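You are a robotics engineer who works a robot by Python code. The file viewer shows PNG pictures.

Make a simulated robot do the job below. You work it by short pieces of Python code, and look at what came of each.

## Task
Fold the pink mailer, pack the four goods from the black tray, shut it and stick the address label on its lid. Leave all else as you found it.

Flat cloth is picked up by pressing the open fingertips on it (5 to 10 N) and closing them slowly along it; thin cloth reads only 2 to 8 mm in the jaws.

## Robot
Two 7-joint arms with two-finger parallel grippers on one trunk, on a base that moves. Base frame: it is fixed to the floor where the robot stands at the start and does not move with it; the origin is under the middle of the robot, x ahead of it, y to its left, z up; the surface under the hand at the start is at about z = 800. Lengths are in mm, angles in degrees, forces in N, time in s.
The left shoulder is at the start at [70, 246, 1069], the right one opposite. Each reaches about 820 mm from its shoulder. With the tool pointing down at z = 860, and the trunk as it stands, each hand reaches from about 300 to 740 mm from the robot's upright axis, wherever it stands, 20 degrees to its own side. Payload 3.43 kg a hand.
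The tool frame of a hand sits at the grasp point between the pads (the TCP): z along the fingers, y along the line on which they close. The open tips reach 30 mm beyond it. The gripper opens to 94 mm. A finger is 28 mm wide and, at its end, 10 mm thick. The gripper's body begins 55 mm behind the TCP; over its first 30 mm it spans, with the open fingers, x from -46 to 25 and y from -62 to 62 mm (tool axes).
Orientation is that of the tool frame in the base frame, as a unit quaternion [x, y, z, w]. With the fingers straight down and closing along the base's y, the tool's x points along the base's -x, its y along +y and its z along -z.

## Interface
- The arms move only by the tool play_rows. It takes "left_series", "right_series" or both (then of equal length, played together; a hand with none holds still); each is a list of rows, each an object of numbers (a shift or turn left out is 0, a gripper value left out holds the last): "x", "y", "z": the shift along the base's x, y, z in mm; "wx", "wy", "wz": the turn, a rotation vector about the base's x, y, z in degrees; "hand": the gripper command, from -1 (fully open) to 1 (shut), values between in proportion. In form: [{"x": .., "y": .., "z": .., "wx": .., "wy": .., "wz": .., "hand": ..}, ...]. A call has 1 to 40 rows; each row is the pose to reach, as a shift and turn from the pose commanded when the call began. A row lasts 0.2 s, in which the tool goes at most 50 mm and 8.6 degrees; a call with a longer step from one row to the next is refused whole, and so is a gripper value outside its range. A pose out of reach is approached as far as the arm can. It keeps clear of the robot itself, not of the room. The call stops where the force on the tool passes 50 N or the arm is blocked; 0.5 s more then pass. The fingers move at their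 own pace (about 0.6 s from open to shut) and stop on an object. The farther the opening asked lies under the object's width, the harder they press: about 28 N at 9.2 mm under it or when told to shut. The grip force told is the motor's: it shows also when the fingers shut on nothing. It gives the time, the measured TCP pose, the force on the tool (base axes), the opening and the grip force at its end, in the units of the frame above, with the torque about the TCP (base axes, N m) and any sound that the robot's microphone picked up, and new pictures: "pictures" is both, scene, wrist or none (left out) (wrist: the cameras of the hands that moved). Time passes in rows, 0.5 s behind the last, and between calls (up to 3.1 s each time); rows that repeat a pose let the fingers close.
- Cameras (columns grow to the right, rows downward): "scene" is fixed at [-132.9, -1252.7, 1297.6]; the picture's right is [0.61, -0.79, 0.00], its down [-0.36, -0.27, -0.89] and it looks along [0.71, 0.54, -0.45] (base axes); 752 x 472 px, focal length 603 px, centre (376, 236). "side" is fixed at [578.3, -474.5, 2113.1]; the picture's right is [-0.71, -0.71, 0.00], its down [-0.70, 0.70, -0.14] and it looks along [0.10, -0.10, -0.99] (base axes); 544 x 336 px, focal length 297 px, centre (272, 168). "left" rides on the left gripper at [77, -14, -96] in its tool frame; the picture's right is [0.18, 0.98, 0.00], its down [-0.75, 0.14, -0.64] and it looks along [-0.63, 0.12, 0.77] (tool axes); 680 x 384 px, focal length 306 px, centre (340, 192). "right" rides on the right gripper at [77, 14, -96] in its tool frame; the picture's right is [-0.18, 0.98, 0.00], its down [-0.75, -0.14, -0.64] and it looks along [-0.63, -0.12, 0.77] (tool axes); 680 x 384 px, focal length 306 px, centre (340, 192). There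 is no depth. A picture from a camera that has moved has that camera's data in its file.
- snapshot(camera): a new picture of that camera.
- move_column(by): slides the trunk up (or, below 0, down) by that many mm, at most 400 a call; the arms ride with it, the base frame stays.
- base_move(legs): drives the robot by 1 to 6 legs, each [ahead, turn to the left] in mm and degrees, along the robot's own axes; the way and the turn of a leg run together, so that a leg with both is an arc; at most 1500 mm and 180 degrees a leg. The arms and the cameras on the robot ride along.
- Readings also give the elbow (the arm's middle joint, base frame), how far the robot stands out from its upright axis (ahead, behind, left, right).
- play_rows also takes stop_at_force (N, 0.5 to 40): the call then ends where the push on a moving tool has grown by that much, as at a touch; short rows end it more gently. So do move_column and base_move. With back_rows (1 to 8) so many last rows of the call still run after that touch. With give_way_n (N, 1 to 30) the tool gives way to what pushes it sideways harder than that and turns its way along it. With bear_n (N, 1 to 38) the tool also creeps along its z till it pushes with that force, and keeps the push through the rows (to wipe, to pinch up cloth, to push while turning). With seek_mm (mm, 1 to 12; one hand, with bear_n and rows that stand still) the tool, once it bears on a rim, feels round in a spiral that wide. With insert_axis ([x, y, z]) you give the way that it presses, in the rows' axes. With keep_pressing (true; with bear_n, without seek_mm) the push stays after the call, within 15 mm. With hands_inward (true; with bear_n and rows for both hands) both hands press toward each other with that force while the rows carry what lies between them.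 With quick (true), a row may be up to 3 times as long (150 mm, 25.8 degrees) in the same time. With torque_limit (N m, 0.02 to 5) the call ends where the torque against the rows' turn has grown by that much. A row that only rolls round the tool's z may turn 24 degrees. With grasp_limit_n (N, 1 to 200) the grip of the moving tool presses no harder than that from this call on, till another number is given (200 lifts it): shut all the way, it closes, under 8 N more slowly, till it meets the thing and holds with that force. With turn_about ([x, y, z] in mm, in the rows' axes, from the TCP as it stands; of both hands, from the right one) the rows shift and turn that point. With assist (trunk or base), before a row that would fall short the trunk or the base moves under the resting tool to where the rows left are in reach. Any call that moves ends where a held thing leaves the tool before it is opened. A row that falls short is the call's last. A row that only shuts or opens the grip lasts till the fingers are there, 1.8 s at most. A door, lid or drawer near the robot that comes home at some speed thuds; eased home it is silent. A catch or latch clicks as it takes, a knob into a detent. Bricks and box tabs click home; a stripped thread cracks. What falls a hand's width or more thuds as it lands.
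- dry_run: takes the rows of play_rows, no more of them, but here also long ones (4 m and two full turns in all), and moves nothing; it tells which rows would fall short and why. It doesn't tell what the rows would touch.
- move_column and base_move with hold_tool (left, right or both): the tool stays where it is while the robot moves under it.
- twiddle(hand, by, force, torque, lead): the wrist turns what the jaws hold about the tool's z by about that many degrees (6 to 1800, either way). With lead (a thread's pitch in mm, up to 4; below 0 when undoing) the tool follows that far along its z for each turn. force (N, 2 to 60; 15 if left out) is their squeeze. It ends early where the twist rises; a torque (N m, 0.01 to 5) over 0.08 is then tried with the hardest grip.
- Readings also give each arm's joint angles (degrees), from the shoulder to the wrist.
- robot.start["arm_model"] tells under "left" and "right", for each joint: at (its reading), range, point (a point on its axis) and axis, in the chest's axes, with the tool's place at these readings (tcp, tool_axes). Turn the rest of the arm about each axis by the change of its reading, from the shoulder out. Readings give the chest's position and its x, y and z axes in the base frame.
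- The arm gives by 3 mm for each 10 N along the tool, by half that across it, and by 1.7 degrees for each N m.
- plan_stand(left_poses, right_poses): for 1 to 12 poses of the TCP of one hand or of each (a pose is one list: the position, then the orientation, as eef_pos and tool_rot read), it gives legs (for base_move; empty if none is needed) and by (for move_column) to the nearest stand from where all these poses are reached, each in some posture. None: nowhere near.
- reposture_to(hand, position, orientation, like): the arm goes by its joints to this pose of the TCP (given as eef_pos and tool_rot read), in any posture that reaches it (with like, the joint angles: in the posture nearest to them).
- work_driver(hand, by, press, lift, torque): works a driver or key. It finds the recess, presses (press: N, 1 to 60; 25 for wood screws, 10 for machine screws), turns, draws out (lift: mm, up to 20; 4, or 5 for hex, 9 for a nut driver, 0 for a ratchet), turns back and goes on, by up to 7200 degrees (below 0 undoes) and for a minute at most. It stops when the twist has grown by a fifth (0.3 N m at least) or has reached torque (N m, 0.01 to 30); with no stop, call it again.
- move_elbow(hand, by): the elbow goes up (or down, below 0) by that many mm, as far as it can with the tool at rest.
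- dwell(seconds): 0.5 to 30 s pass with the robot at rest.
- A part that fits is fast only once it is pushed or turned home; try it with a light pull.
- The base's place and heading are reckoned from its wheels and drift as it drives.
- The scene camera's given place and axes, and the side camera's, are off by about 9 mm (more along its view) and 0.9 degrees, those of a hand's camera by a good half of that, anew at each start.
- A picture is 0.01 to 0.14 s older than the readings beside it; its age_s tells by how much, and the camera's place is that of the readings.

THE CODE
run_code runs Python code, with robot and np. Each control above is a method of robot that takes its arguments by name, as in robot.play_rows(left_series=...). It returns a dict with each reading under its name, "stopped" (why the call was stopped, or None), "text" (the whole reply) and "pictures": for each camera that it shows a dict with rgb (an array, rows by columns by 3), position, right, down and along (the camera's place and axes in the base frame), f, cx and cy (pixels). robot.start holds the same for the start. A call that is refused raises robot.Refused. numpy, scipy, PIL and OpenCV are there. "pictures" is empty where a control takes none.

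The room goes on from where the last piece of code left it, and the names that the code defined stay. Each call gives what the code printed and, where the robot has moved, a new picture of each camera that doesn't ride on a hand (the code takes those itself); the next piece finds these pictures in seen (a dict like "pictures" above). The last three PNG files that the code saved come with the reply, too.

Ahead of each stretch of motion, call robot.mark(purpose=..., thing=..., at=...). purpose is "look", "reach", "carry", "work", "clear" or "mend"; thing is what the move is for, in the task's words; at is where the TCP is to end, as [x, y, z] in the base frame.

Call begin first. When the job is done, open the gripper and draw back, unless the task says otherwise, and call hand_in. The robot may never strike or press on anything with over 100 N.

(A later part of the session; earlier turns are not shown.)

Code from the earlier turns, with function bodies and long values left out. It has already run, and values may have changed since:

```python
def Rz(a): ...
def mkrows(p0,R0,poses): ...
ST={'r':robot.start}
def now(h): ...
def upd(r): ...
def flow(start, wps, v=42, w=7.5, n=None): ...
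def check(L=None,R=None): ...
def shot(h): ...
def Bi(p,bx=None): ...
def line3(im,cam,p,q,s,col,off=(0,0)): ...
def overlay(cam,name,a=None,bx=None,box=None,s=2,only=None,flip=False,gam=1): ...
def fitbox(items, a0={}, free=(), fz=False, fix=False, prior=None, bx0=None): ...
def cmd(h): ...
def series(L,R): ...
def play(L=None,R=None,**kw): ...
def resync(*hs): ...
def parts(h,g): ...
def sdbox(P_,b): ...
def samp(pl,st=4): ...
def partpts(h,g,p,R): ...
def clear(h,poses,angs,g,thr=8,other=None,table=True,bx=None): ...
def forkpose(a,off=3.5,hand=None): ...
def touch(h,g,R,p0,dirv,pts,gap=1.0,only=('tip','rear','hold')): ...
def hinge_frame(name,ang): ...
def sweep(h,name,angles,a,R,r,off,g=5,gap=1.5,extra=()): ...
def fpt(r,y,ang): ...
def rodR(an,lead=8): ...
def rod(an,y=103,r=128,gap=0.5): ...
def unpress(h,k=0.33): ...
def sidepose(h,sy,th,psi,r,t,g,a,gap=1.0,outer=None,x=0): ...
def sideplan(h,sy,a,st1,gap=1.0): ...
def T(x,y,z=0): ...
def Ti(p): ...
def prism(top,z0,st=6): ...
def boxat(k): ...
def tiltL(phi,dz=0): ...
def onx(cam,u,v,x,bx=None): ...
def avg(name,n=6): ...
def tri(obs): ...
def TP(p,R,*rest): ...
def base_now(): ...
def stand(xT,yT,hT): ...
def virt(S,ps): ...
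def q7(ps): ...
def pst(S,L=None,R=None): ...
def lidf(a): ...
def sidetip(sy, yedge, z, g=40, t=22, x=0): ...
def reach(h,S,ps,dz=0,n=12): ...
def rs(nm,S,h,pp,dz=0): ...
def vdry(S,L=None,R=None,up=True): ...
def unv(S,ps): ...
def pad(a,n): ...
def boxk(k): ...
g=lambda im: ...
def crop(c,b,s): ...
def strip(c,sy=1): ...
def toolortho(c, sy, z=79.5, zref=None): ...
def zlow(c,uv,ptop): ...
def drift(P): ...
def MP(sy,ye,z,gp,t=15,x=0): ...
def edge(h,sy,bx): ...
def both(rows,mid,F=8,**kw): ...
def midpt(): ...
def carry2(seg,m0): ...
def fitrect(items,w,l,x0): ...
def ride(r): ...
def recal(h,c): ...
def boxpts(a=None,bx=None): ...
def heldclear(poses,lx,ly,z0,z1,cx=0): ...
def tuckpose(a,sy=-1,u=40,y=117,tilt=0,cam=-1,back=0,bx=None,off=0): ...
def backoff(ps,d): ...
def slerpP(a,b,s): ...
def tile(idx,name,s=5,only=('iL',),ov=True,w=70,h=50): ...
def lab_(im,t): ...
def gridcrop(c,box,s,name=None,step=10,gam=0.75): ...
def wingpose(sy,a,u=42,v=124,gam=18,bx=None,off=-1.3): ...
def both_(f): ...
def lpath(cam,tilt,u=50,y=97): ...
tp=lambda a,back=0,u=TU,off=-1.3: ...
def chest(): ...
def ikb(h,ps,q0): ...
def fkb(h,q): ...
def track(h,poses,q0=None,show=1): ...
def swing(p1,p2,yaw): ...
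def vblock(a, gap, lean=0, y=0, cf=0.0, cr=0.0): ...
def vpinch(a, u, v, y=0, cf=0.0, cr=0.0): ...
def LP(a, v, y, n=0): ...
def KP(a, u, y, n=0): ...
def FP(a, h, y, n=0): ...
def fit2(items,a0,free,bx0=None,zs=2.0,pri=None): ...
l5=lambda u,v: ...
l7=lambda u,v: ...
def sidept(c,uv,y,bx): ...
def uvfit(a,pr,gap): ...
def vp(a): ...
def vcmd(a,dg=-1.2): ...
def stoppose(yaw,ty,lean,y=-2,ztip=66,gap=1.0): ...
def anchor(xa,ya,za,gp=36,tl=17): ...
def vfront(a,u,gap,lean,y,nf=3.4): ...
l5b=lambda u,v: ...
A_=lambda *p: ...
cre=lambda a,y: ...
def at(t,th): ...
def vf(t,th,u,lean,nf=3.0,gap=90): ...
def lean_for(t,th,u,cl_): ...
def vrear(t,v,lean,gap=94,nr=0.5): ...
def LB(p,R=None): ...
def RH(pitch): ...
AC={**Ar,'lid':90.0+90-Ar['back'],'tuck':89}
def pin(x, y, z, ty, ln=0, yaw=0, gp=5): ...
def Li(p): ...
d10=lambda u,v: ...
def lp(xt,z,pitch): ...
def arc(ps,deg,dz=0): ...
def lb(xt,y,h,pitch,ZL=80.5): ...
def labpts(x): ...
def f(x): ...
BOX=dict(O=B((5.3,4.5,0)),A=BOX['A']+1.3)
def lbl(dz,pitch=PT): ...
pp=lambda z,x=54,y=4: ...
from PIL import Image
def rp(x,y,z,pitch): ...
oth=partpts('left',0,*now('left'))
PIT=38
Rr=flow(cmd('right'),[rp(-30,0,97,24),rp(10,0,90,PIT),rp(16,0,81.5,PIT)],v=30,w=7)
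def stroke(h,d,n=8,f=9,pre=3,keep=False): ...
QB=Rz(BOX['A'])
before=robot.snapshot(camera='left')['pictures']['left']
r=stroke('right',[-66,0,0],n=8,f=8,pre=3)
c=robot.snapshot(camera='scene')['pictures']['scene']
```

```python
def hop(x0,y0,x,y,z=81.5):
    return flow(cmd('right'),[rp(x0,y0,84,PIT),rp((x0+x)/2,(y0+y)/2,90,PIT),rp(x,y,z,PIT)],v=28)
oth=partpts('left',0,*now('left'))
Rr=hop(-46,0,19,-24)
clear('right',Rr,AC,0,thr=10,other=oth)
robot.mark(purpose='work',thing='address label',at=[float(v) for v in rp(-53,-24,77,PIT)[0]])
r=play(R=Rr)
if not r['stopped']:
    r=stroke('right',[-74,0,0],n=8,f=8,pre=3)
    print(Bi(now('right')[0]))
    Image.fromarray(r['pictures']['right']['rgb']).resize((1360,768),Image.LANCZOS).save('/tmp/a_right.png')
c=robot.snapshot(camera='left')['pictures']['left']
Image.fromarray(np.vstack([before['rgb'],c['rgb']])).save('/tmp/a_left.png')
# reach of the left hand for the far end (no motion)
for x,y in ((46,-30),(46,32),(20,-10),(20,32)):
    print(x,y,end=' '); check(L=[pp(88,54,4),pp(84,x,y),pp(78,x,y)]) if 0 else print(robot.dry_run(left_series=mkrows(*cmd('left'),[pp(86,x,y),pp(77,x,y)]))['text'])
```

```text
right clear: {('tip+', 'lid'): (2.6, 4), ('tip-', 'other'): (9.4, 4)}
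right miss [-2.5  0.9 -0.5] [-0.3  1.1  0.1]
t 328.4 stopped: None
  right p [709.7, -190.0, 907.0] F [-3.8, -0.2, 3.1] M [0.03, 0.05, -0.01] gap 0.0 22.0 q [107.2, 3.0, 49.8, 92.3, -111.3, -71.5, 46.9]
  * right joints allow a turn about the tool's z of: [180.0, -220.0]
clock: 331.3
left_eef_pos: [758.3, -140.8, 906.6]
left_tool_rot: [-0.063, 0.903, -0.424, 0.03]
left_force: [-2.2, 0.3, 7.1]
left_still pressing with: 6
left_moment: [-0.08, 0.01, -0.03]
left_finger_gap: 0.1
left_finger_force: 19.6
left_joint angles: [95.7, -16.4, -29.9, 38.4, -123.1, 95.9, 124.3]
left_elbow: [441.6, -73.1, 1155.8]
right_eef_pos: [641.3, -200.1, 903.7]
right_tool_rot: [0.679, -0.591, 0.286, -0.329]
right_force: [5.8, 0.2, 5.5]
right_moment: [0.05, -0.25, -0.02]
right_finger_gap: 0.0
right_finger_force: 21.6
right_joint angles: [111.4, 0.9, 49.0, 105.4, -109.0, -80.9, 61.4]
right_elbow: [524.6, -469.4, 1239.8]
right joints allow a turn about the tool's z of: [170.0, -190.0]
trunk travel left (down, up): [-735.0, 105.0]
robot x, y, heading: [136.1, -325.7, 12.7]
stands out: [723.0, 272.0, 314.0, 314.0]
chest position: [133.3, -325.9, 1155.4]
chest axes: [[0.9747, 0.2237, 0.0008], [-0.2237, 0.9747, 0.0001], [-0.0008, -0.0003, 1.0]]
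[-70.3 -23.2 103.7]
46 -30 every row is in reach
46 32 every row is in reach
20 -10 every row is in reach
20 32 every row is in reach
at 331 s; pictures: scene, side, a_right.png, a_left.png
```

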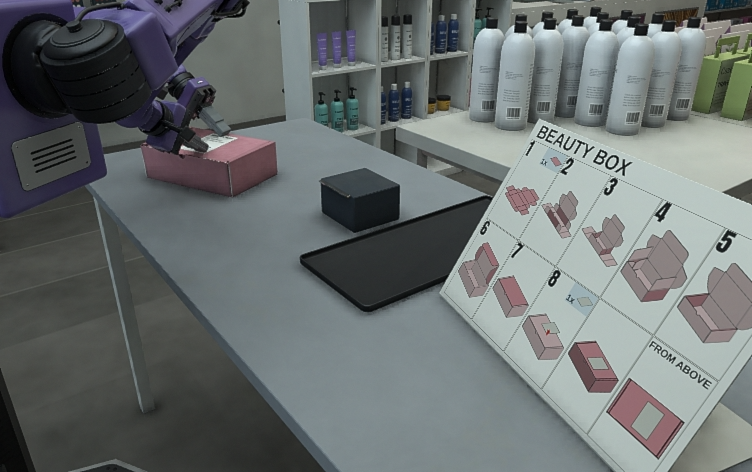

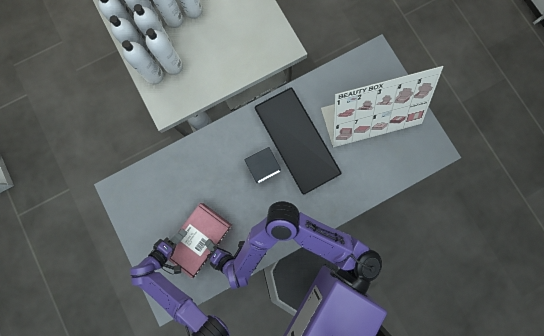

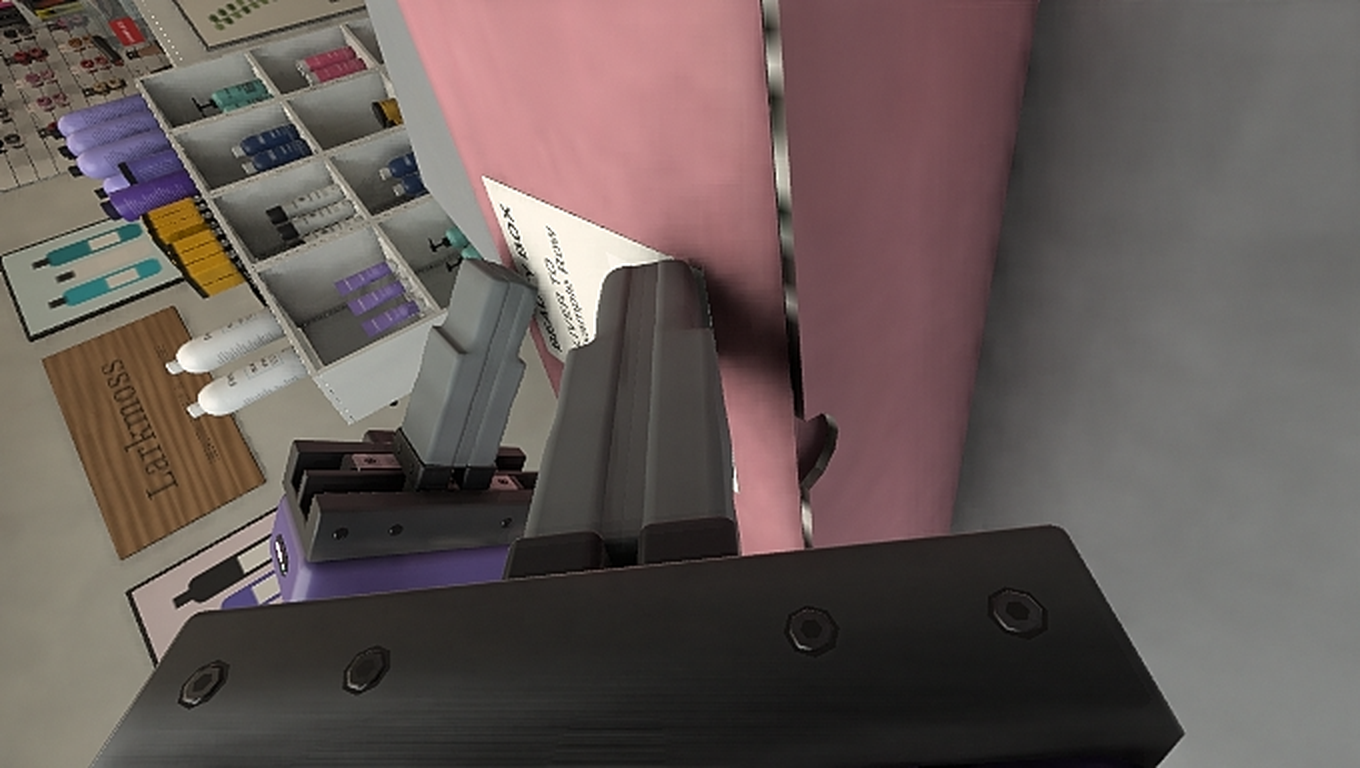

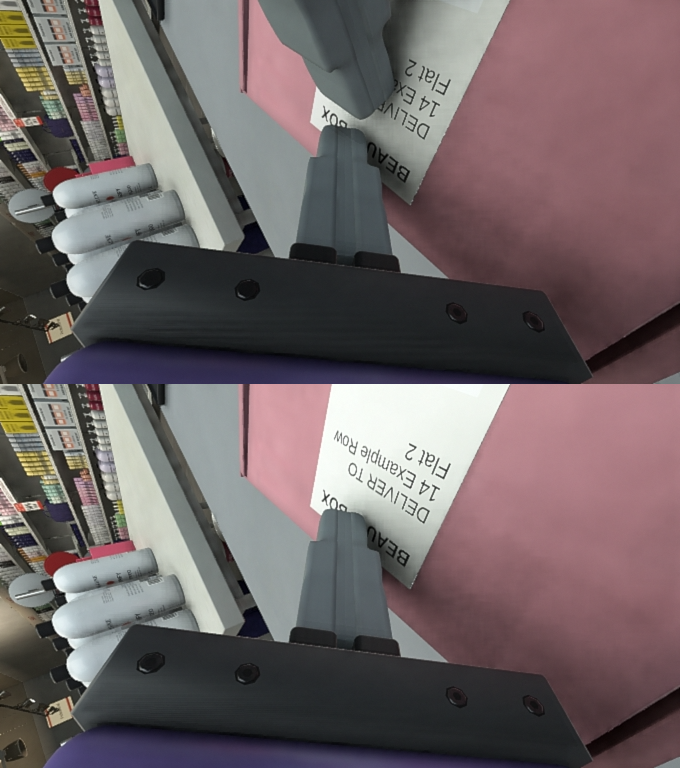

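```python
Rr=hop(-52,-23,5,24,z=82.5)
clear('right',Rr,AC,0,thr=14,other=oth)
robot.mark(purpose='work',thing='address label',at=[float(v) for v in rp(-48,24,77,PIT)[0]])
r=play(R=Rr)
if not r['stopped']:
    r=stroke('right',[-56,0,0],n=7,f=9,pre=4,keep=True)
    print(Bi(now('right')[0]))
    Image.fromarray(r['pictures']['right']['rgb']).resize((1360,768),Image.LANCZOS).save('/tmp/a_right.png')
c=robot.snapshot(camera='left')['pictures']['left']
Image.fromarray(np.vstack([before['rgb'],c['rgb']])).save('/tmp/a_left.png')
othR=partpts('right',0,*now('right'))
for x,y in ((44,-30),(44,32),(20,-10),(20,32),(34,-30),(34,32)):
    print(x,y,end=' '); clear('left',[pp(86,x,y),pp(77,x,y)],AC,0,thr=18,other=othR)
```

```text
right clear: {('tip+', 'lid'): (3.6, 4), ('tip-', 'lid'): (11.0, 4), ('conn', 'other'): (12.2, 4)}
right miss [-2.8 -0.3 -3.3] [-0.2  0.6  0.1]
t 332.9 stopped: None
  right p [688.8, -145.6, 905.2] F [0.4, -0.4, 0.4] M [0.0, -0.01, 0.0] gap 0.0 21.8 q [106.2, -5.1, 51.1, 86.6, -106.3, -74.3, 48.0]
  * right joints allow a turn about the tool's z of: [170.0, -220.0]
clock: 335.8
left_eef_pos: [758.2, -140.6, 906.6]
left_tool_rot: [-0.064, 0.903, -0.423, 0.031]
left_force: [-2.0, -1.5, 6.9]
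left_still pressing with: 6
left_moment: [-0.11, 0.05, 0.01]
left_finger_gap: 0.1
left_finger_force: 18.7
left_joint angles: [95.7, -16.4, -29.9, 38.4, -123.1, 95.9, 124.3]
left_elbow: [441.6, -73.1, 1155.8]
right_eef_pos: [635.1, -153.7, 902.7]
right_tool_rot: [0.679, -0.589, 0.288, -0.332]
right_force: [5.2, 0.3, 6.6]
right_still pressing with: 9
right_moment: [0.04, -0.26, 0.0]
right_finger_gap: 0.0
right_finger_force: 22.3
right_joint angles: [109.8, -7.3, 50.5, 96.3, -104.5, -80.4, 59.4]
right_elbow: [510.1, -434.6, 1234.5]
right joints allow a turn about the tool's z of: [160.0, -210.0]
trunk travel left (down, up): [-735.0, 105.0]
robot x, y, heading: [136.1, -325.7, 12.7]
stands out: [723.0, 272.0, 314.0, 309.0]
chest position: [133.3, -325.9, 1155.5]
chest axes: [[0.9747, 0.2237, 0.0009], [-0.2237, 0.9747, 0.0001], [-0.0008, -0.0003, 1.0]]
[-69.9  23.6 102.7]
44 -30 left clear: {('tip+', 'lid'): (0.1, 1), ('tip-', 'lid'): (7.2, 1), ('cam', 'other'): (17.7, 1), ('rear+', 'lid'): (14.6, 1), ('body', 'lid'): (17.4, 1)}
44 32 left clear: {('tip+', 'lid'): (0.6, 1), ('tip-', 'lid'): (7.2, 1), ('rear+', 'lid'): (14.6, 1), ('body', 'sL'): (17.4, 1), ('body', 'pL'): (17.4, 1)}
20 -10 left clear: {('tip+', 'lid'): (-0.0, 1), ('tip-', 'lid'): (7.2, 1), ('cam', 'other'): (5.5, 1), ('rear+', 'lid'): (14.6, 1), ('body', 'lid'): (17.4, 1)}
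20 32 left clear: {('tip+', 'lid'): (0.6, 1), ('tip-', 'lid'): (7.2, 1), ('rear+', 'lid'): (14.6, 1), ('body', 'sL'): (17.4, 1), ('body', 'pL'): (17.4, 1)}
34 -30 left clear: {('tip+', 'lid'): (0.1, 1), ('tip-', 'lid'): (7.2, 1), ('cam', 'other'): (7.7, 1), ('rear+', 'lid'): (14.6, 1), ('body', 'lid'): (17.4, 1)}
34 32 left clear: {('tip+', 'lid'): (0.6, 1), ('tip-', 'lid'): (7.2, 1), ('rear+', 'lid'): (14.6, 1), ('body', 'sL'): (17.4, 1), ('body', 'pL'): (17.4, 1)}
at 336 s; pictures: scene, side, a_right.png, a_left.png
```

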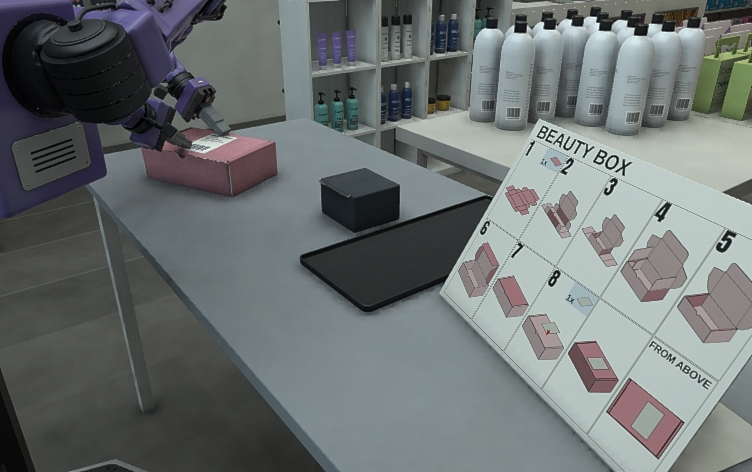

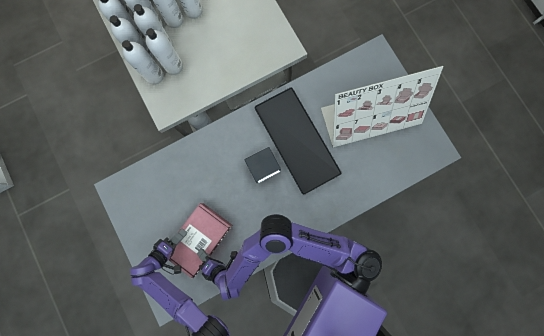

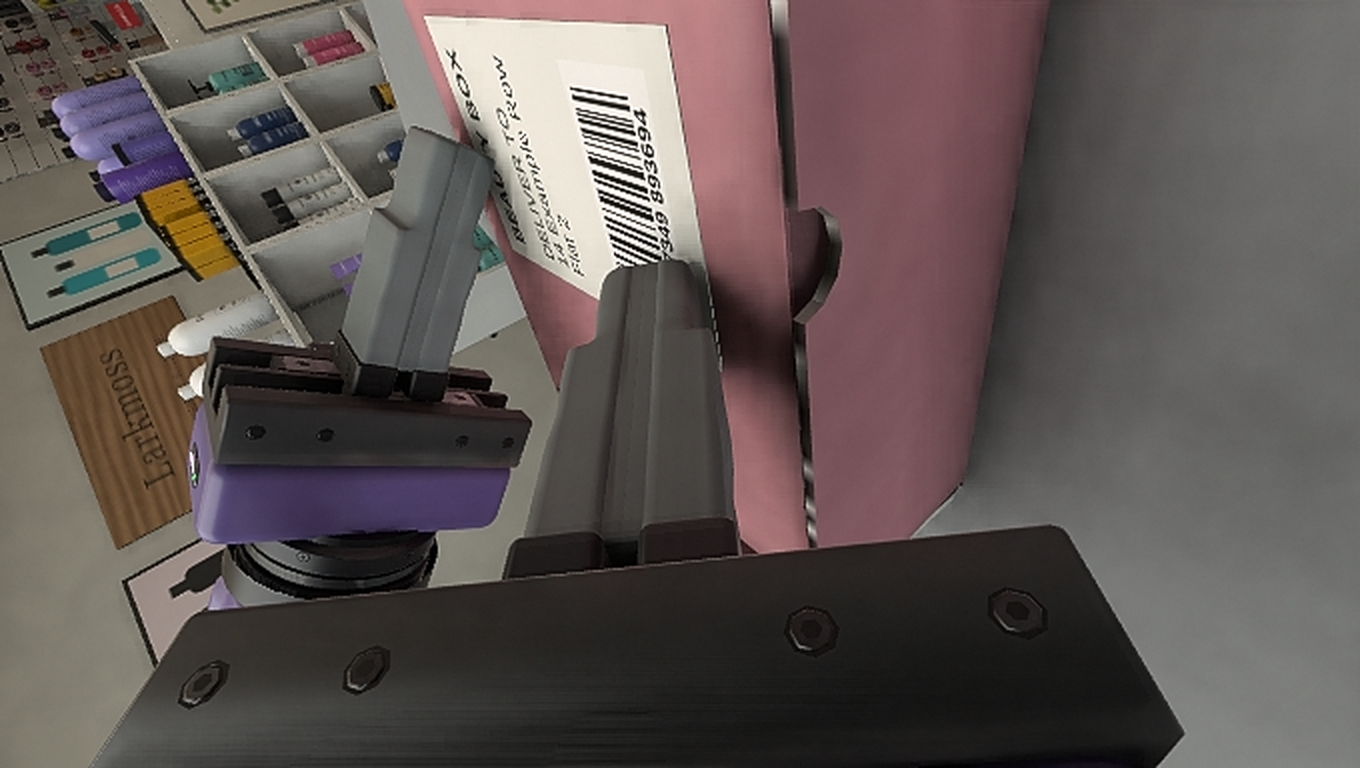

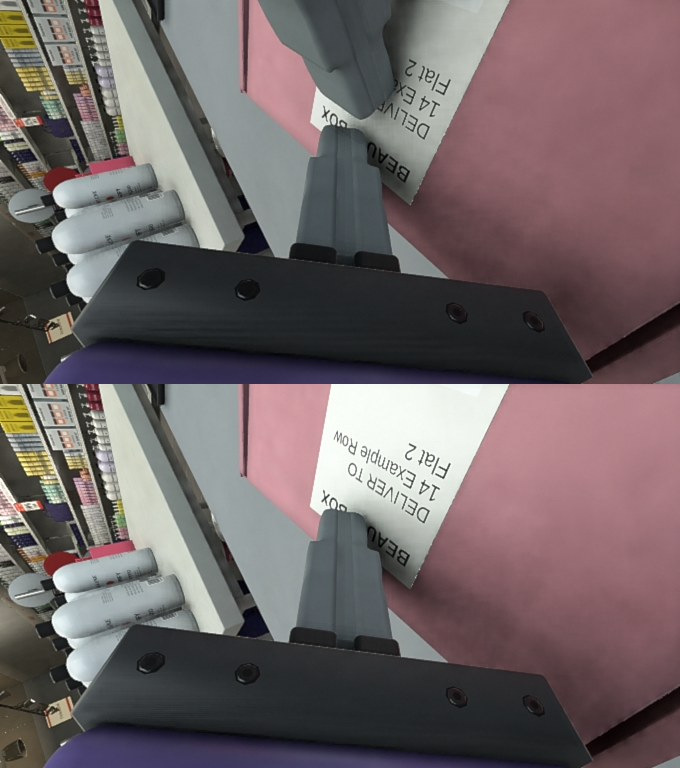

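```python
resync('left')
L=flow(cmd('left'),[pp(85,54,4),pp(88,50,-14),pp(82,44,-31)],v=22)
clear('left',L,AC,0,thr=14,other=othR)
robot.mark(purpose='work',thing='address label',at=[float(v) for v in pp(78,41,33)[0]])
if check(L=L):
    r=play(L=L)
    if not r['stopped']:
        r=stroke('left',[-3,66,0],n=8,f=8,pre=4)
        print(Bi(now('left')[0]),Bi(pp(78,41,33)[0]))
        Image.fromarray(r['pictures']['left']['rgb']).resize((1360,768),Image.LANCZOS).save('/tmp/a_left.png')
c=robot.snapshot(camera='right')['pictures']['right']
Image.fromarray(c['rgb']).resize((1360,768),Image.LANCZOS).save('/tmp/a_right.png')
```

```text
left clear: {('tip+', 'lid'): (5.1, 3), ('tip-', 'lid'): (12.2, 3)}
dry 4 0 every row is in reach
left miss [ 1.5 -0.4 -2.1] [0.  0.2 0.1]
t 337.2 stopped: None
  left p [754.9, -177.1, 908.4] F [0.0, 0.0, -0.5] M [-0.02, -0.02, 0.01] gap 0.1 19.6 q [100.7, -18.6, -20.5, 44.7, -126.2, 88.7, 126.8]
  * left joints allow a turn about the tool's z of: [310.0, -40.0]
clock: 340.2
left_eef_pos: [741.5, -115.9, 906.4]
left_tool_rot: [-0.061, 0.902, -0.426, 0.031]
left_force: [1.9, -6.5, 6.9]
left_moment: [-0.29, -0.18, -0.01]
left_finger_gap: 0.1
left_finger_force: 19.0
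left_joint angles: [100.5, -13.1, -22.2, 46.3, -129.3, 94.3, 119.5]
left_elbow: [436.6, -61.7, 1181.3]
right_eef_pos: [632.3, -152.5, 903.6]
right_tool_rot: [0.681, -0.588, 0.283, -0.332]
right_force: [-2.4, 4.3, 9.2]
right_still pressing with: 9
right_moment: [0.13, -0.12, 0.16]
right_finger_gap: 0.0
right_finger_force: 21.0
right_joint angles: [109.8, -7.1, 51.0, 96.7, -104.5, -80.3, 59.1]
right_elbow: [514.2, -432.1, 1232.8]
left joints allow a turn about the tool's z of: [300.0, -50.0]
trunk travel left (down, up): [-735.0, 105.0]
robot x, y, heading: [136.1, -325.7, 12.7]
stands out: [712.0, 272.0, 311.0, 309.0]
chest position: [133.1, -327.9, 1153.3]
chest axes: [[0.9747, 0.2237, 0.0019], [-0.2237, 0.9747, 0.0006], [-0.0017, -0.0011, 1.0]]
[ 40.8  46.1 106.4] [ 41.   48.3 106.5]
at 340 s; pictures: scene, side, a_left.png, a_right.png
```

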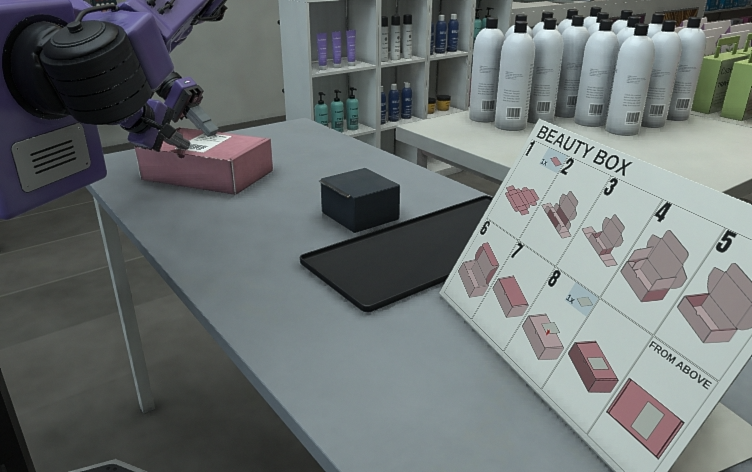

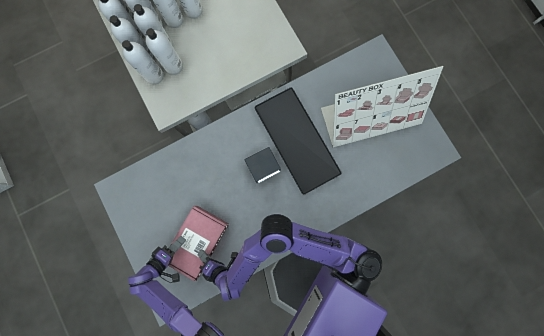

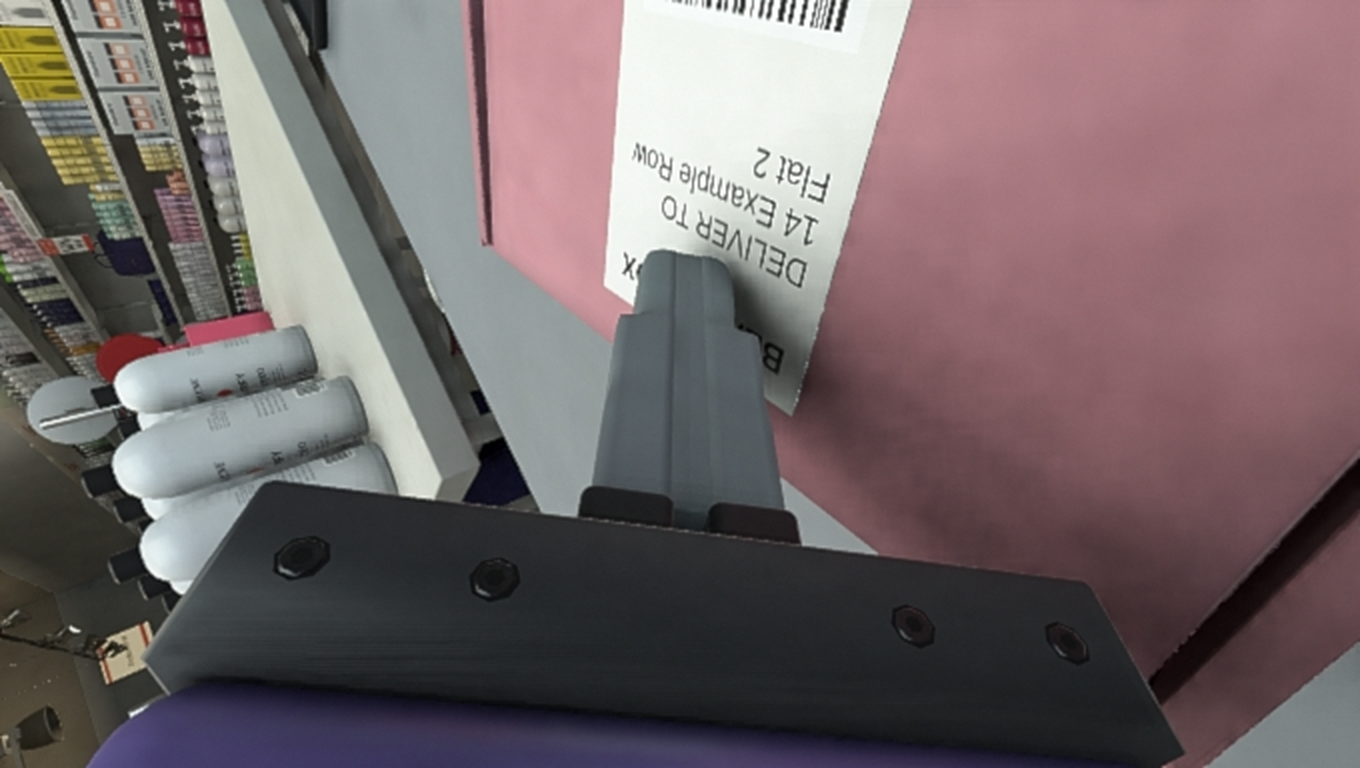

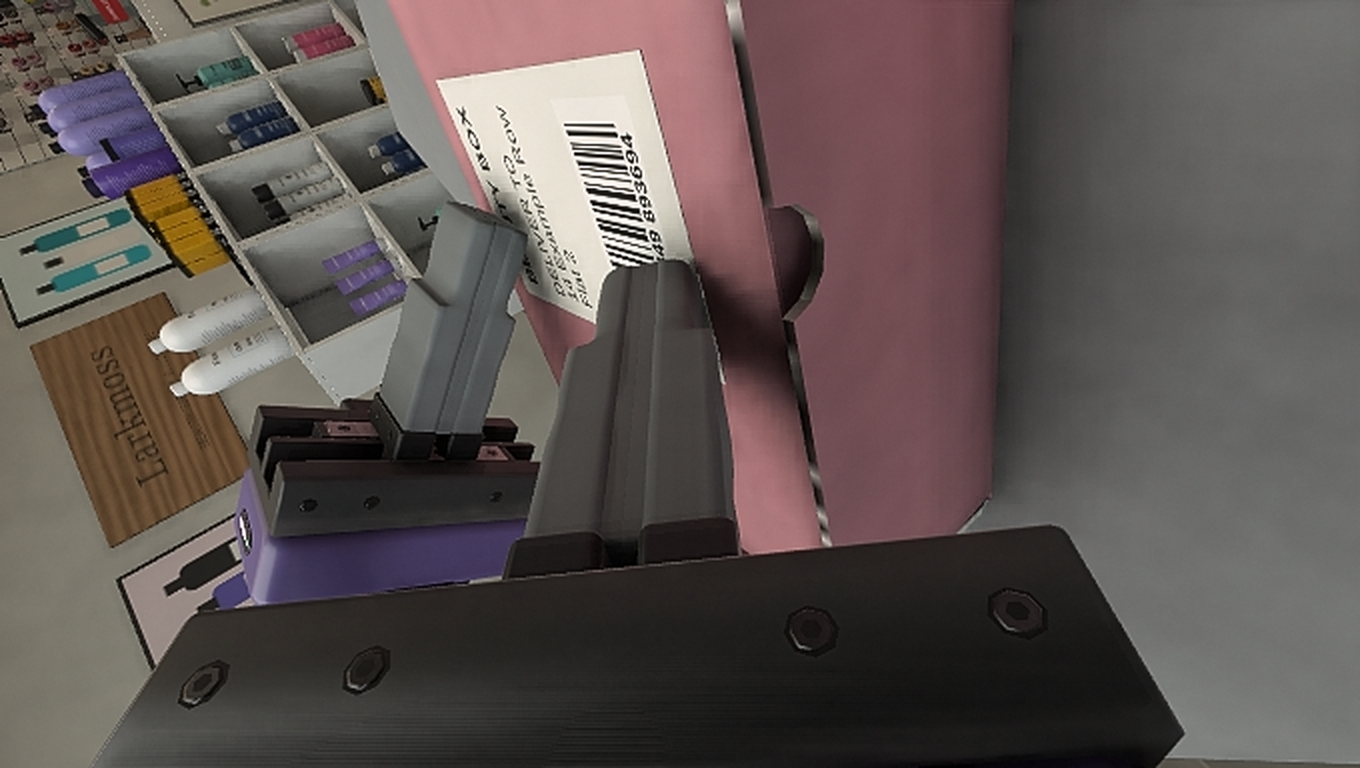

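```python
cl=robot.snapshot(camera='left')['pictures']['left']; cr=c
def onz(c,u,v,z):
    d=np.array(c['along'])+np.array(c['right'])*(u-c['cx'])/c['f']+np.array(c['down'])*(v-c['cy'])/c['f']
    p=np.array(c['position']); return p+d*(z-p[2])/d[2]
cL=avg('left',2); cR=avg('right',2)
for nm,cc,u,v in (('FR',cR,437,79),('NR',cR,641,50),('FL',cL,793,413),('FR',cL,604,286)):
    print(nm,Bi(onz(cc,u/2,v/2,878.5)))
print('before: FR',Bi(onz(cR,426/2,16/2,878.5)),'NR',Bi(onz(cR,667/2,25/2,878.5)))
```

```text
FR [ 63.8 -14.2  78.5]
NR [-56.2 -29.1  78.5]
FL [51.4 58.1 78.5]
FR [ 61.8 -17.8  78.5]
before: FR [ 51.1 -32.2  78.5] NR [-65.  -33.2  78.5]
at 340 s; pictures: none, as the robot has not moved
```

```python
L=flow(cmd('left'),[pp(85,41,32),pp(86,39,42),pp(81.5,38,47)],v=16)
robot.mark(purpose='work',thing='address label',at=[float(v) for v in pp(78,38,47)[0]])
if check(L=L):
    r=play(L=L)
    if not r['stopped']:
        r=upd(robot.play_rows(left_series=[{}]*5,bear_n=9,insert_axis=[0,0,-1],pictures='wrist')); resync('left','right'); print(r['text'])
        Image.fromarray(r['pictures']['left']['rgb']).resize((1360,768),Image.LANCZOS).save('/tmp/a_left.png')
# plan the way back (no motion)
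pl,Rl=cmd('left'); pr,Rr_=cmd('right')
L=flow(cmd('left'),[(pl+[0,0,25],Rl,1.0),(pl+QB@[-8,40,75],Rl,-1.0),(pl+QB@[-25,110,130],Rl,-1.0)],v=35)
Rr=flow(cmd('right'),[(pr+[0,0,25],Rr_,1.0),(pr+QB@[-5,-25,80],Rr_,-1.0),(pr+QB@[0,-70,140],Rr_,-1.0)],v=35)
check(L=L,R=Rr)
```

```text
dry 3 0 every row is in reach
left miss [-0.4  3.4 -2.9] [0.7 0.3 0.4]
t 341.3 stopped: None
  left p [736.1, -96.9, 907.1] F [1.0, -3.3, 2.7] M [-0.11, -0.03, -0.03] gap 0.1 19.0 q [101.6, -12.3, -23.3, 48.2, -130.4, 95.4, 118.4]
  * left joints allow a turn about the tool's z of: [300.0, -60.0]
clock: 342.4
left_eef_pos: [736.6, -97.0, 906.7]
left_tool_rot: [-0.067, 0.906, -0.418, 0.03]
left_force: [-0.6, -1.2, 8.1]
left_mean force: [-0.64, -2.06, 5.98]
left_moment: [-0.19, -0.07, -0.04]
left_finger_gap: 0.1
left_finger_force: 18.8
left_joint angles: [101.2, -12.1, -23.3, 47.7, -130.3, 95.4, 118.3]
left_elbow: [435.2, -53.1, 1183.2]
right_eef_pos: [632.3, -152.4, 903.5]
right_tool_rot: [0.68, -0.589, 0.283, -0.332]
right_force: [-0.4, 4.5, 8.9]
right_mean force: [-0.3, 4.04, 7.66]
right_still pressing with: 9
right_moment: [0.15, -0.15, 0.08]
right_finger_gap: 0.0
right_finger_force: 22.2
right_joint angles: [109.8, -7.1, 50.9, 96.7, -104.5, -80.4, 59.4]
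right_elbow: [514.2, -432.1, 1232.8]
left joints allow a turn about the tool's z of: [300.0, -60.0]
trunk travel left (down, up): [-735.0, 105.0]
robot x, y, heading: [136.1, -325.7, 12.7]
stands out: [710.0, 272.0, 311.0, 309.0]
chest position: [133.0, -326.2, 1154.1]
chest axes: [[0.9746, 0.2238, 0.0021], [-0.2238, 0.9746, -0.0004], [-0.0021, -0.0001, 1.0]]
dry 7 7 every row is in reach
at 342 s; pictures: scene, side, a_left.png
```

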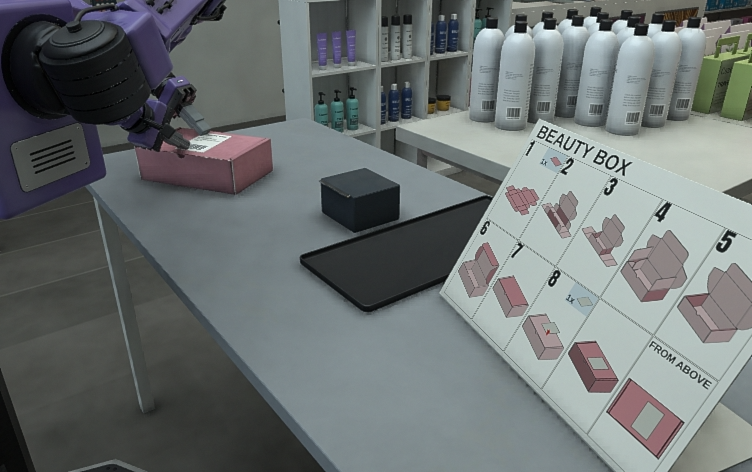

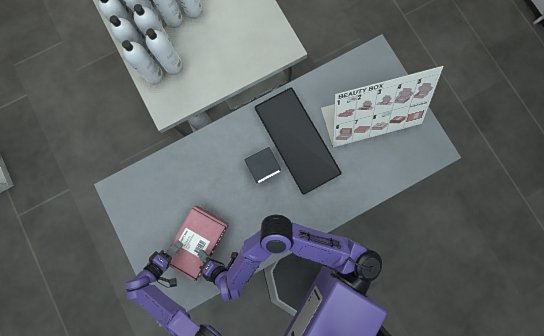

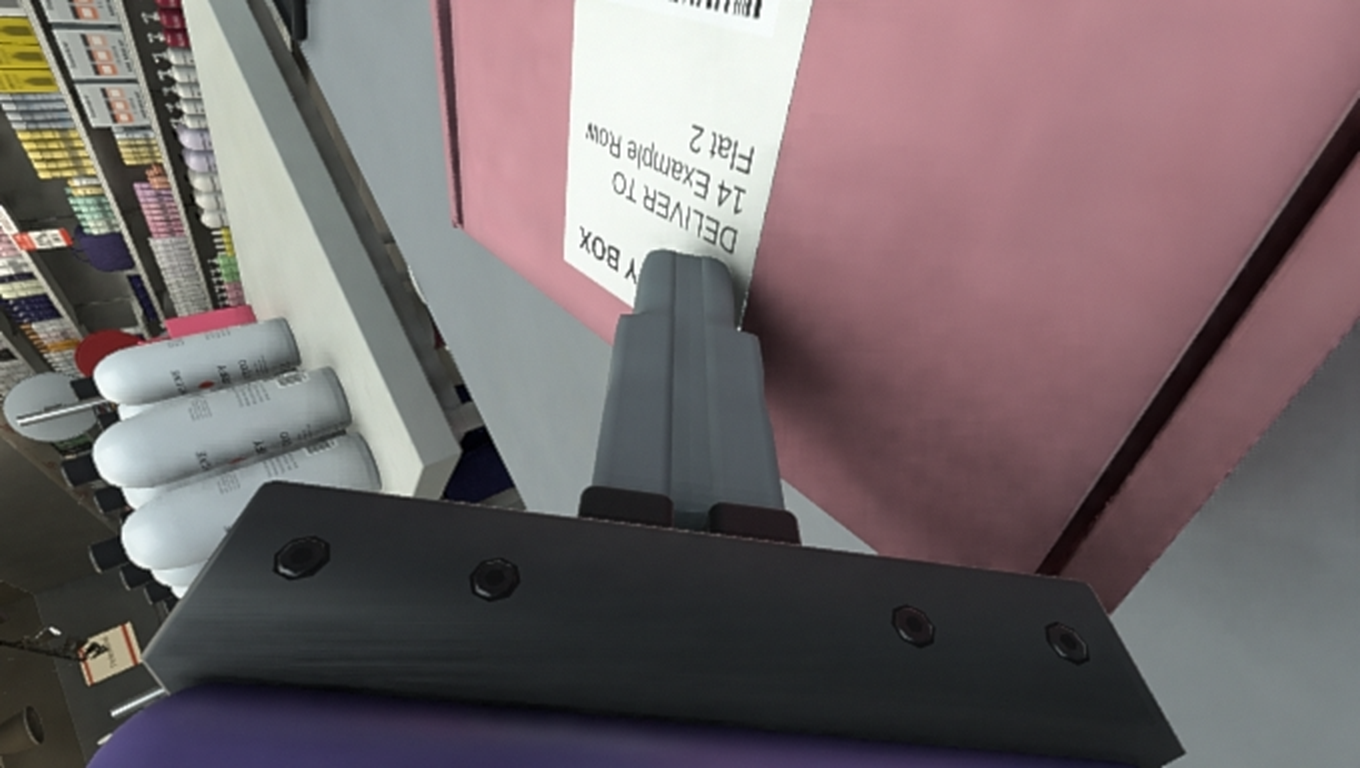

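```python
L=flow(cmd('left'),[(pl+[0,0,30],Rl),(pl+QB@[-8,35,90],Rl),(pl+QB@[-25,120,150],Rl)],v=35,n=8)
Rr=flow(cmd('right'),[(pr+[0,0,30],Rr_),(pr+QB@[-5,-25,90],Rr_),(pr+QB@[0,-90,160],Rr_)],v=35,n=8)
def opn(a,z0):
    out=[];k=0
    for p,R_,_ in a:
        if p[2]-z0>85: k+=1
        out.append((p,R_,max(-1.0,1.0-0.7*k)))
    return out
L=opn(L,pl[2]); Rr=opn(Rr,pr[2]); print([round(a[2],1) for a in L],[round(a[2],1) for a in Rr])
clear('left',L[1:],AC,94,thr=30,other=[partpts('right',94,a[0],a[1]) for a in Rr[1:]])
robot.mark(purpose='clear',thing='pink mailer',at=[float(v) for v in Rr[-1][0]])
if check(L=L,R=Rr):
    r=play(L=L,R=Rr,pictures='wrist')
    for h in ('left','right'): Image.fromarray(r['pictures'][h]['rgb']).resize((1360,768),Image.LANCZOS).save(f'/tmp/a_{h}.png')
    gridcrop(avg('scene',6),(120,100,290,205),7,'/tmp/a_scene.png',gam=0.9)
```

```text
[1.0, 1.0, 1.0, 0.3, -0.4, -1.0, -1.0, -1.0] [1.0, 1.0, 1.0, 0.3, -0.4, -1.0, -1.0, -1.0]
left clear: {('tip+', 'back'): (29.9, 0), ('tip+', 'lid'): (9.8, 0), ('rear+', 'lid'): (24.7, 0), ('tip+', 'wL'): (28.0, 0), ('rear+', 'wL'): (25.1, 0), ('rear+', 'sL'): (29.7, 0), ('rear+', 'pL'): (26.6, 0), ('rear+', 'iL'): (26.6, 0)}
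dry 8 8 every row is in reach
left miss [ 2.5  1.6 -5. ] [ 0.3  0.2 -0.2]
right miss [ 2.7  0.1 -5. ] [-0.5  0.5  0.1]
t 344.7 stopped: None
  left p [697.5, 19.9, 1051.7] F [0.1, 0.4, -0.5] M [0.0, -0.02, -0.03] gap 94.1 0.0 q [119.1, -3.5, -28.5, 56.5, -148.8, 117.2, 106.9]
  right p [647.6, -241.4, 1058.5] F [0.2, 0.4, 0.2] M [0.02, -0.02, 0.01] gap 93.4 0.0 q [131.5, 17.7, 57.8, 117.6, -92.6, -80.1, 43.9]
  * left joints allow a turn about the tool's z of: [290.0, -90.0]
  * right joints allow a turn about the tool's z of: [130.0, -210.0]
at 345 s; pictures: scene, side, a_left.png, a_right.png, a_scene.png
```

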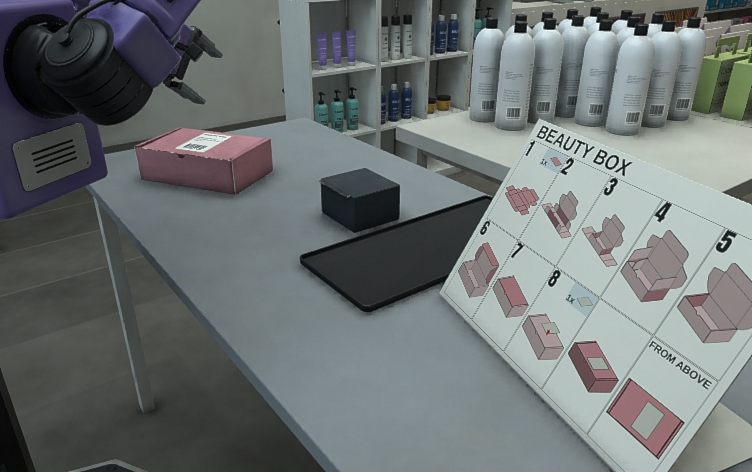

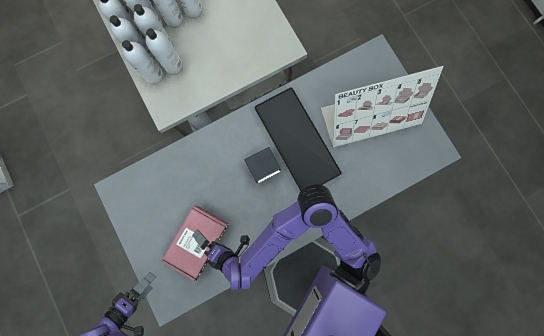

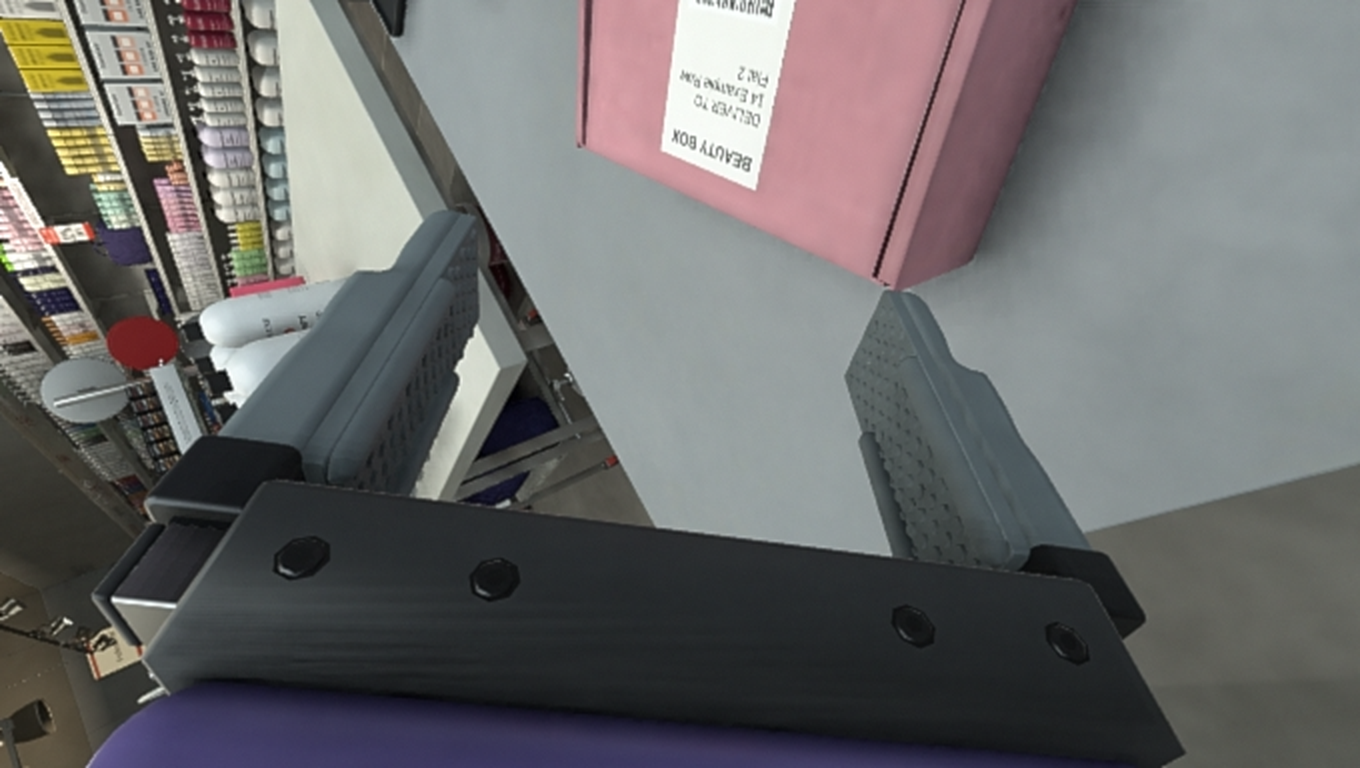

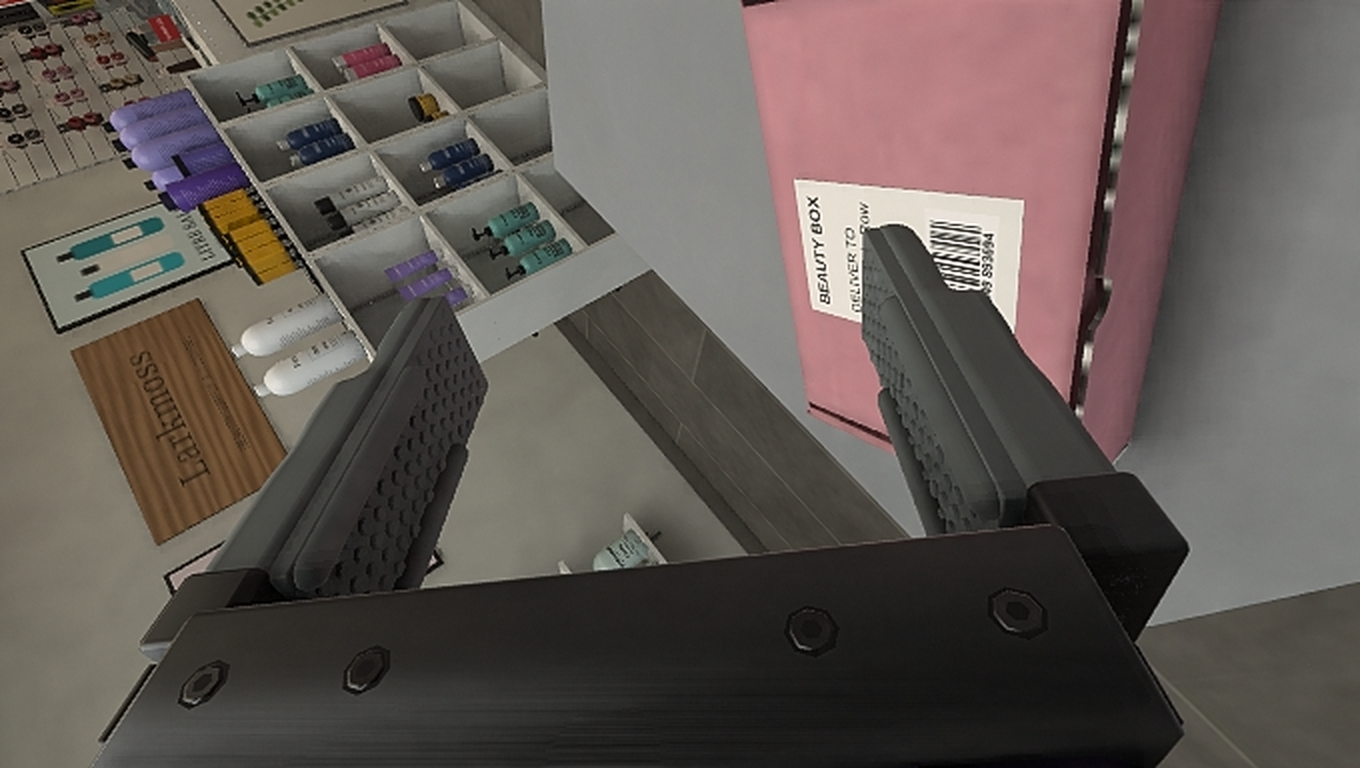

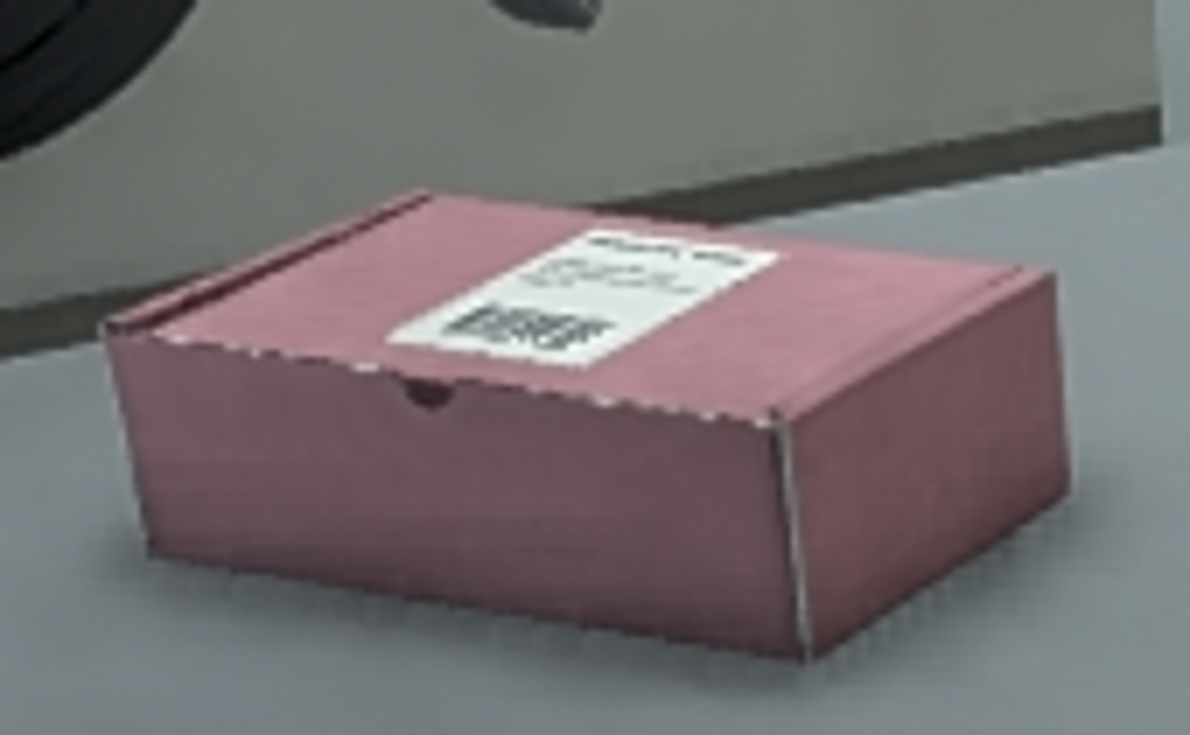

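```python
a0=avg('right',3)
r=upd(robot.dwell(seconds=4))
a1=avg('right',3)
d=np.abs(a0['rgb'].astype(int)-a1['rgb'].astype(int)).max(2); print('changed px',(d>40).sum(), [l for l in r['text'].split('\n') if 'sound' in l or 'heard' in l])
s0=robot.start['pictures']
sc=avg('scene',4); sd=avg('side',4)
Image.fromarray(np.hstack([s0['scene']['rgb'],sc['rgb']])).save('/tmp/cmp_scene.png')
Image.fromarray(np.hstack([s0['side']['rgb'],sd['rgb']])).resize((1632,504),Image.LANCZOS).save('/tmp/cmp_side.png')
gridcrop(a1,(340,0,640,260),4,'/tmp/lid.png',gam=1)
```

```text
changed px 5054 []
at 349 s; pictures: scene, side, cmp_scene.png, cmp_side.png, lid.png
```

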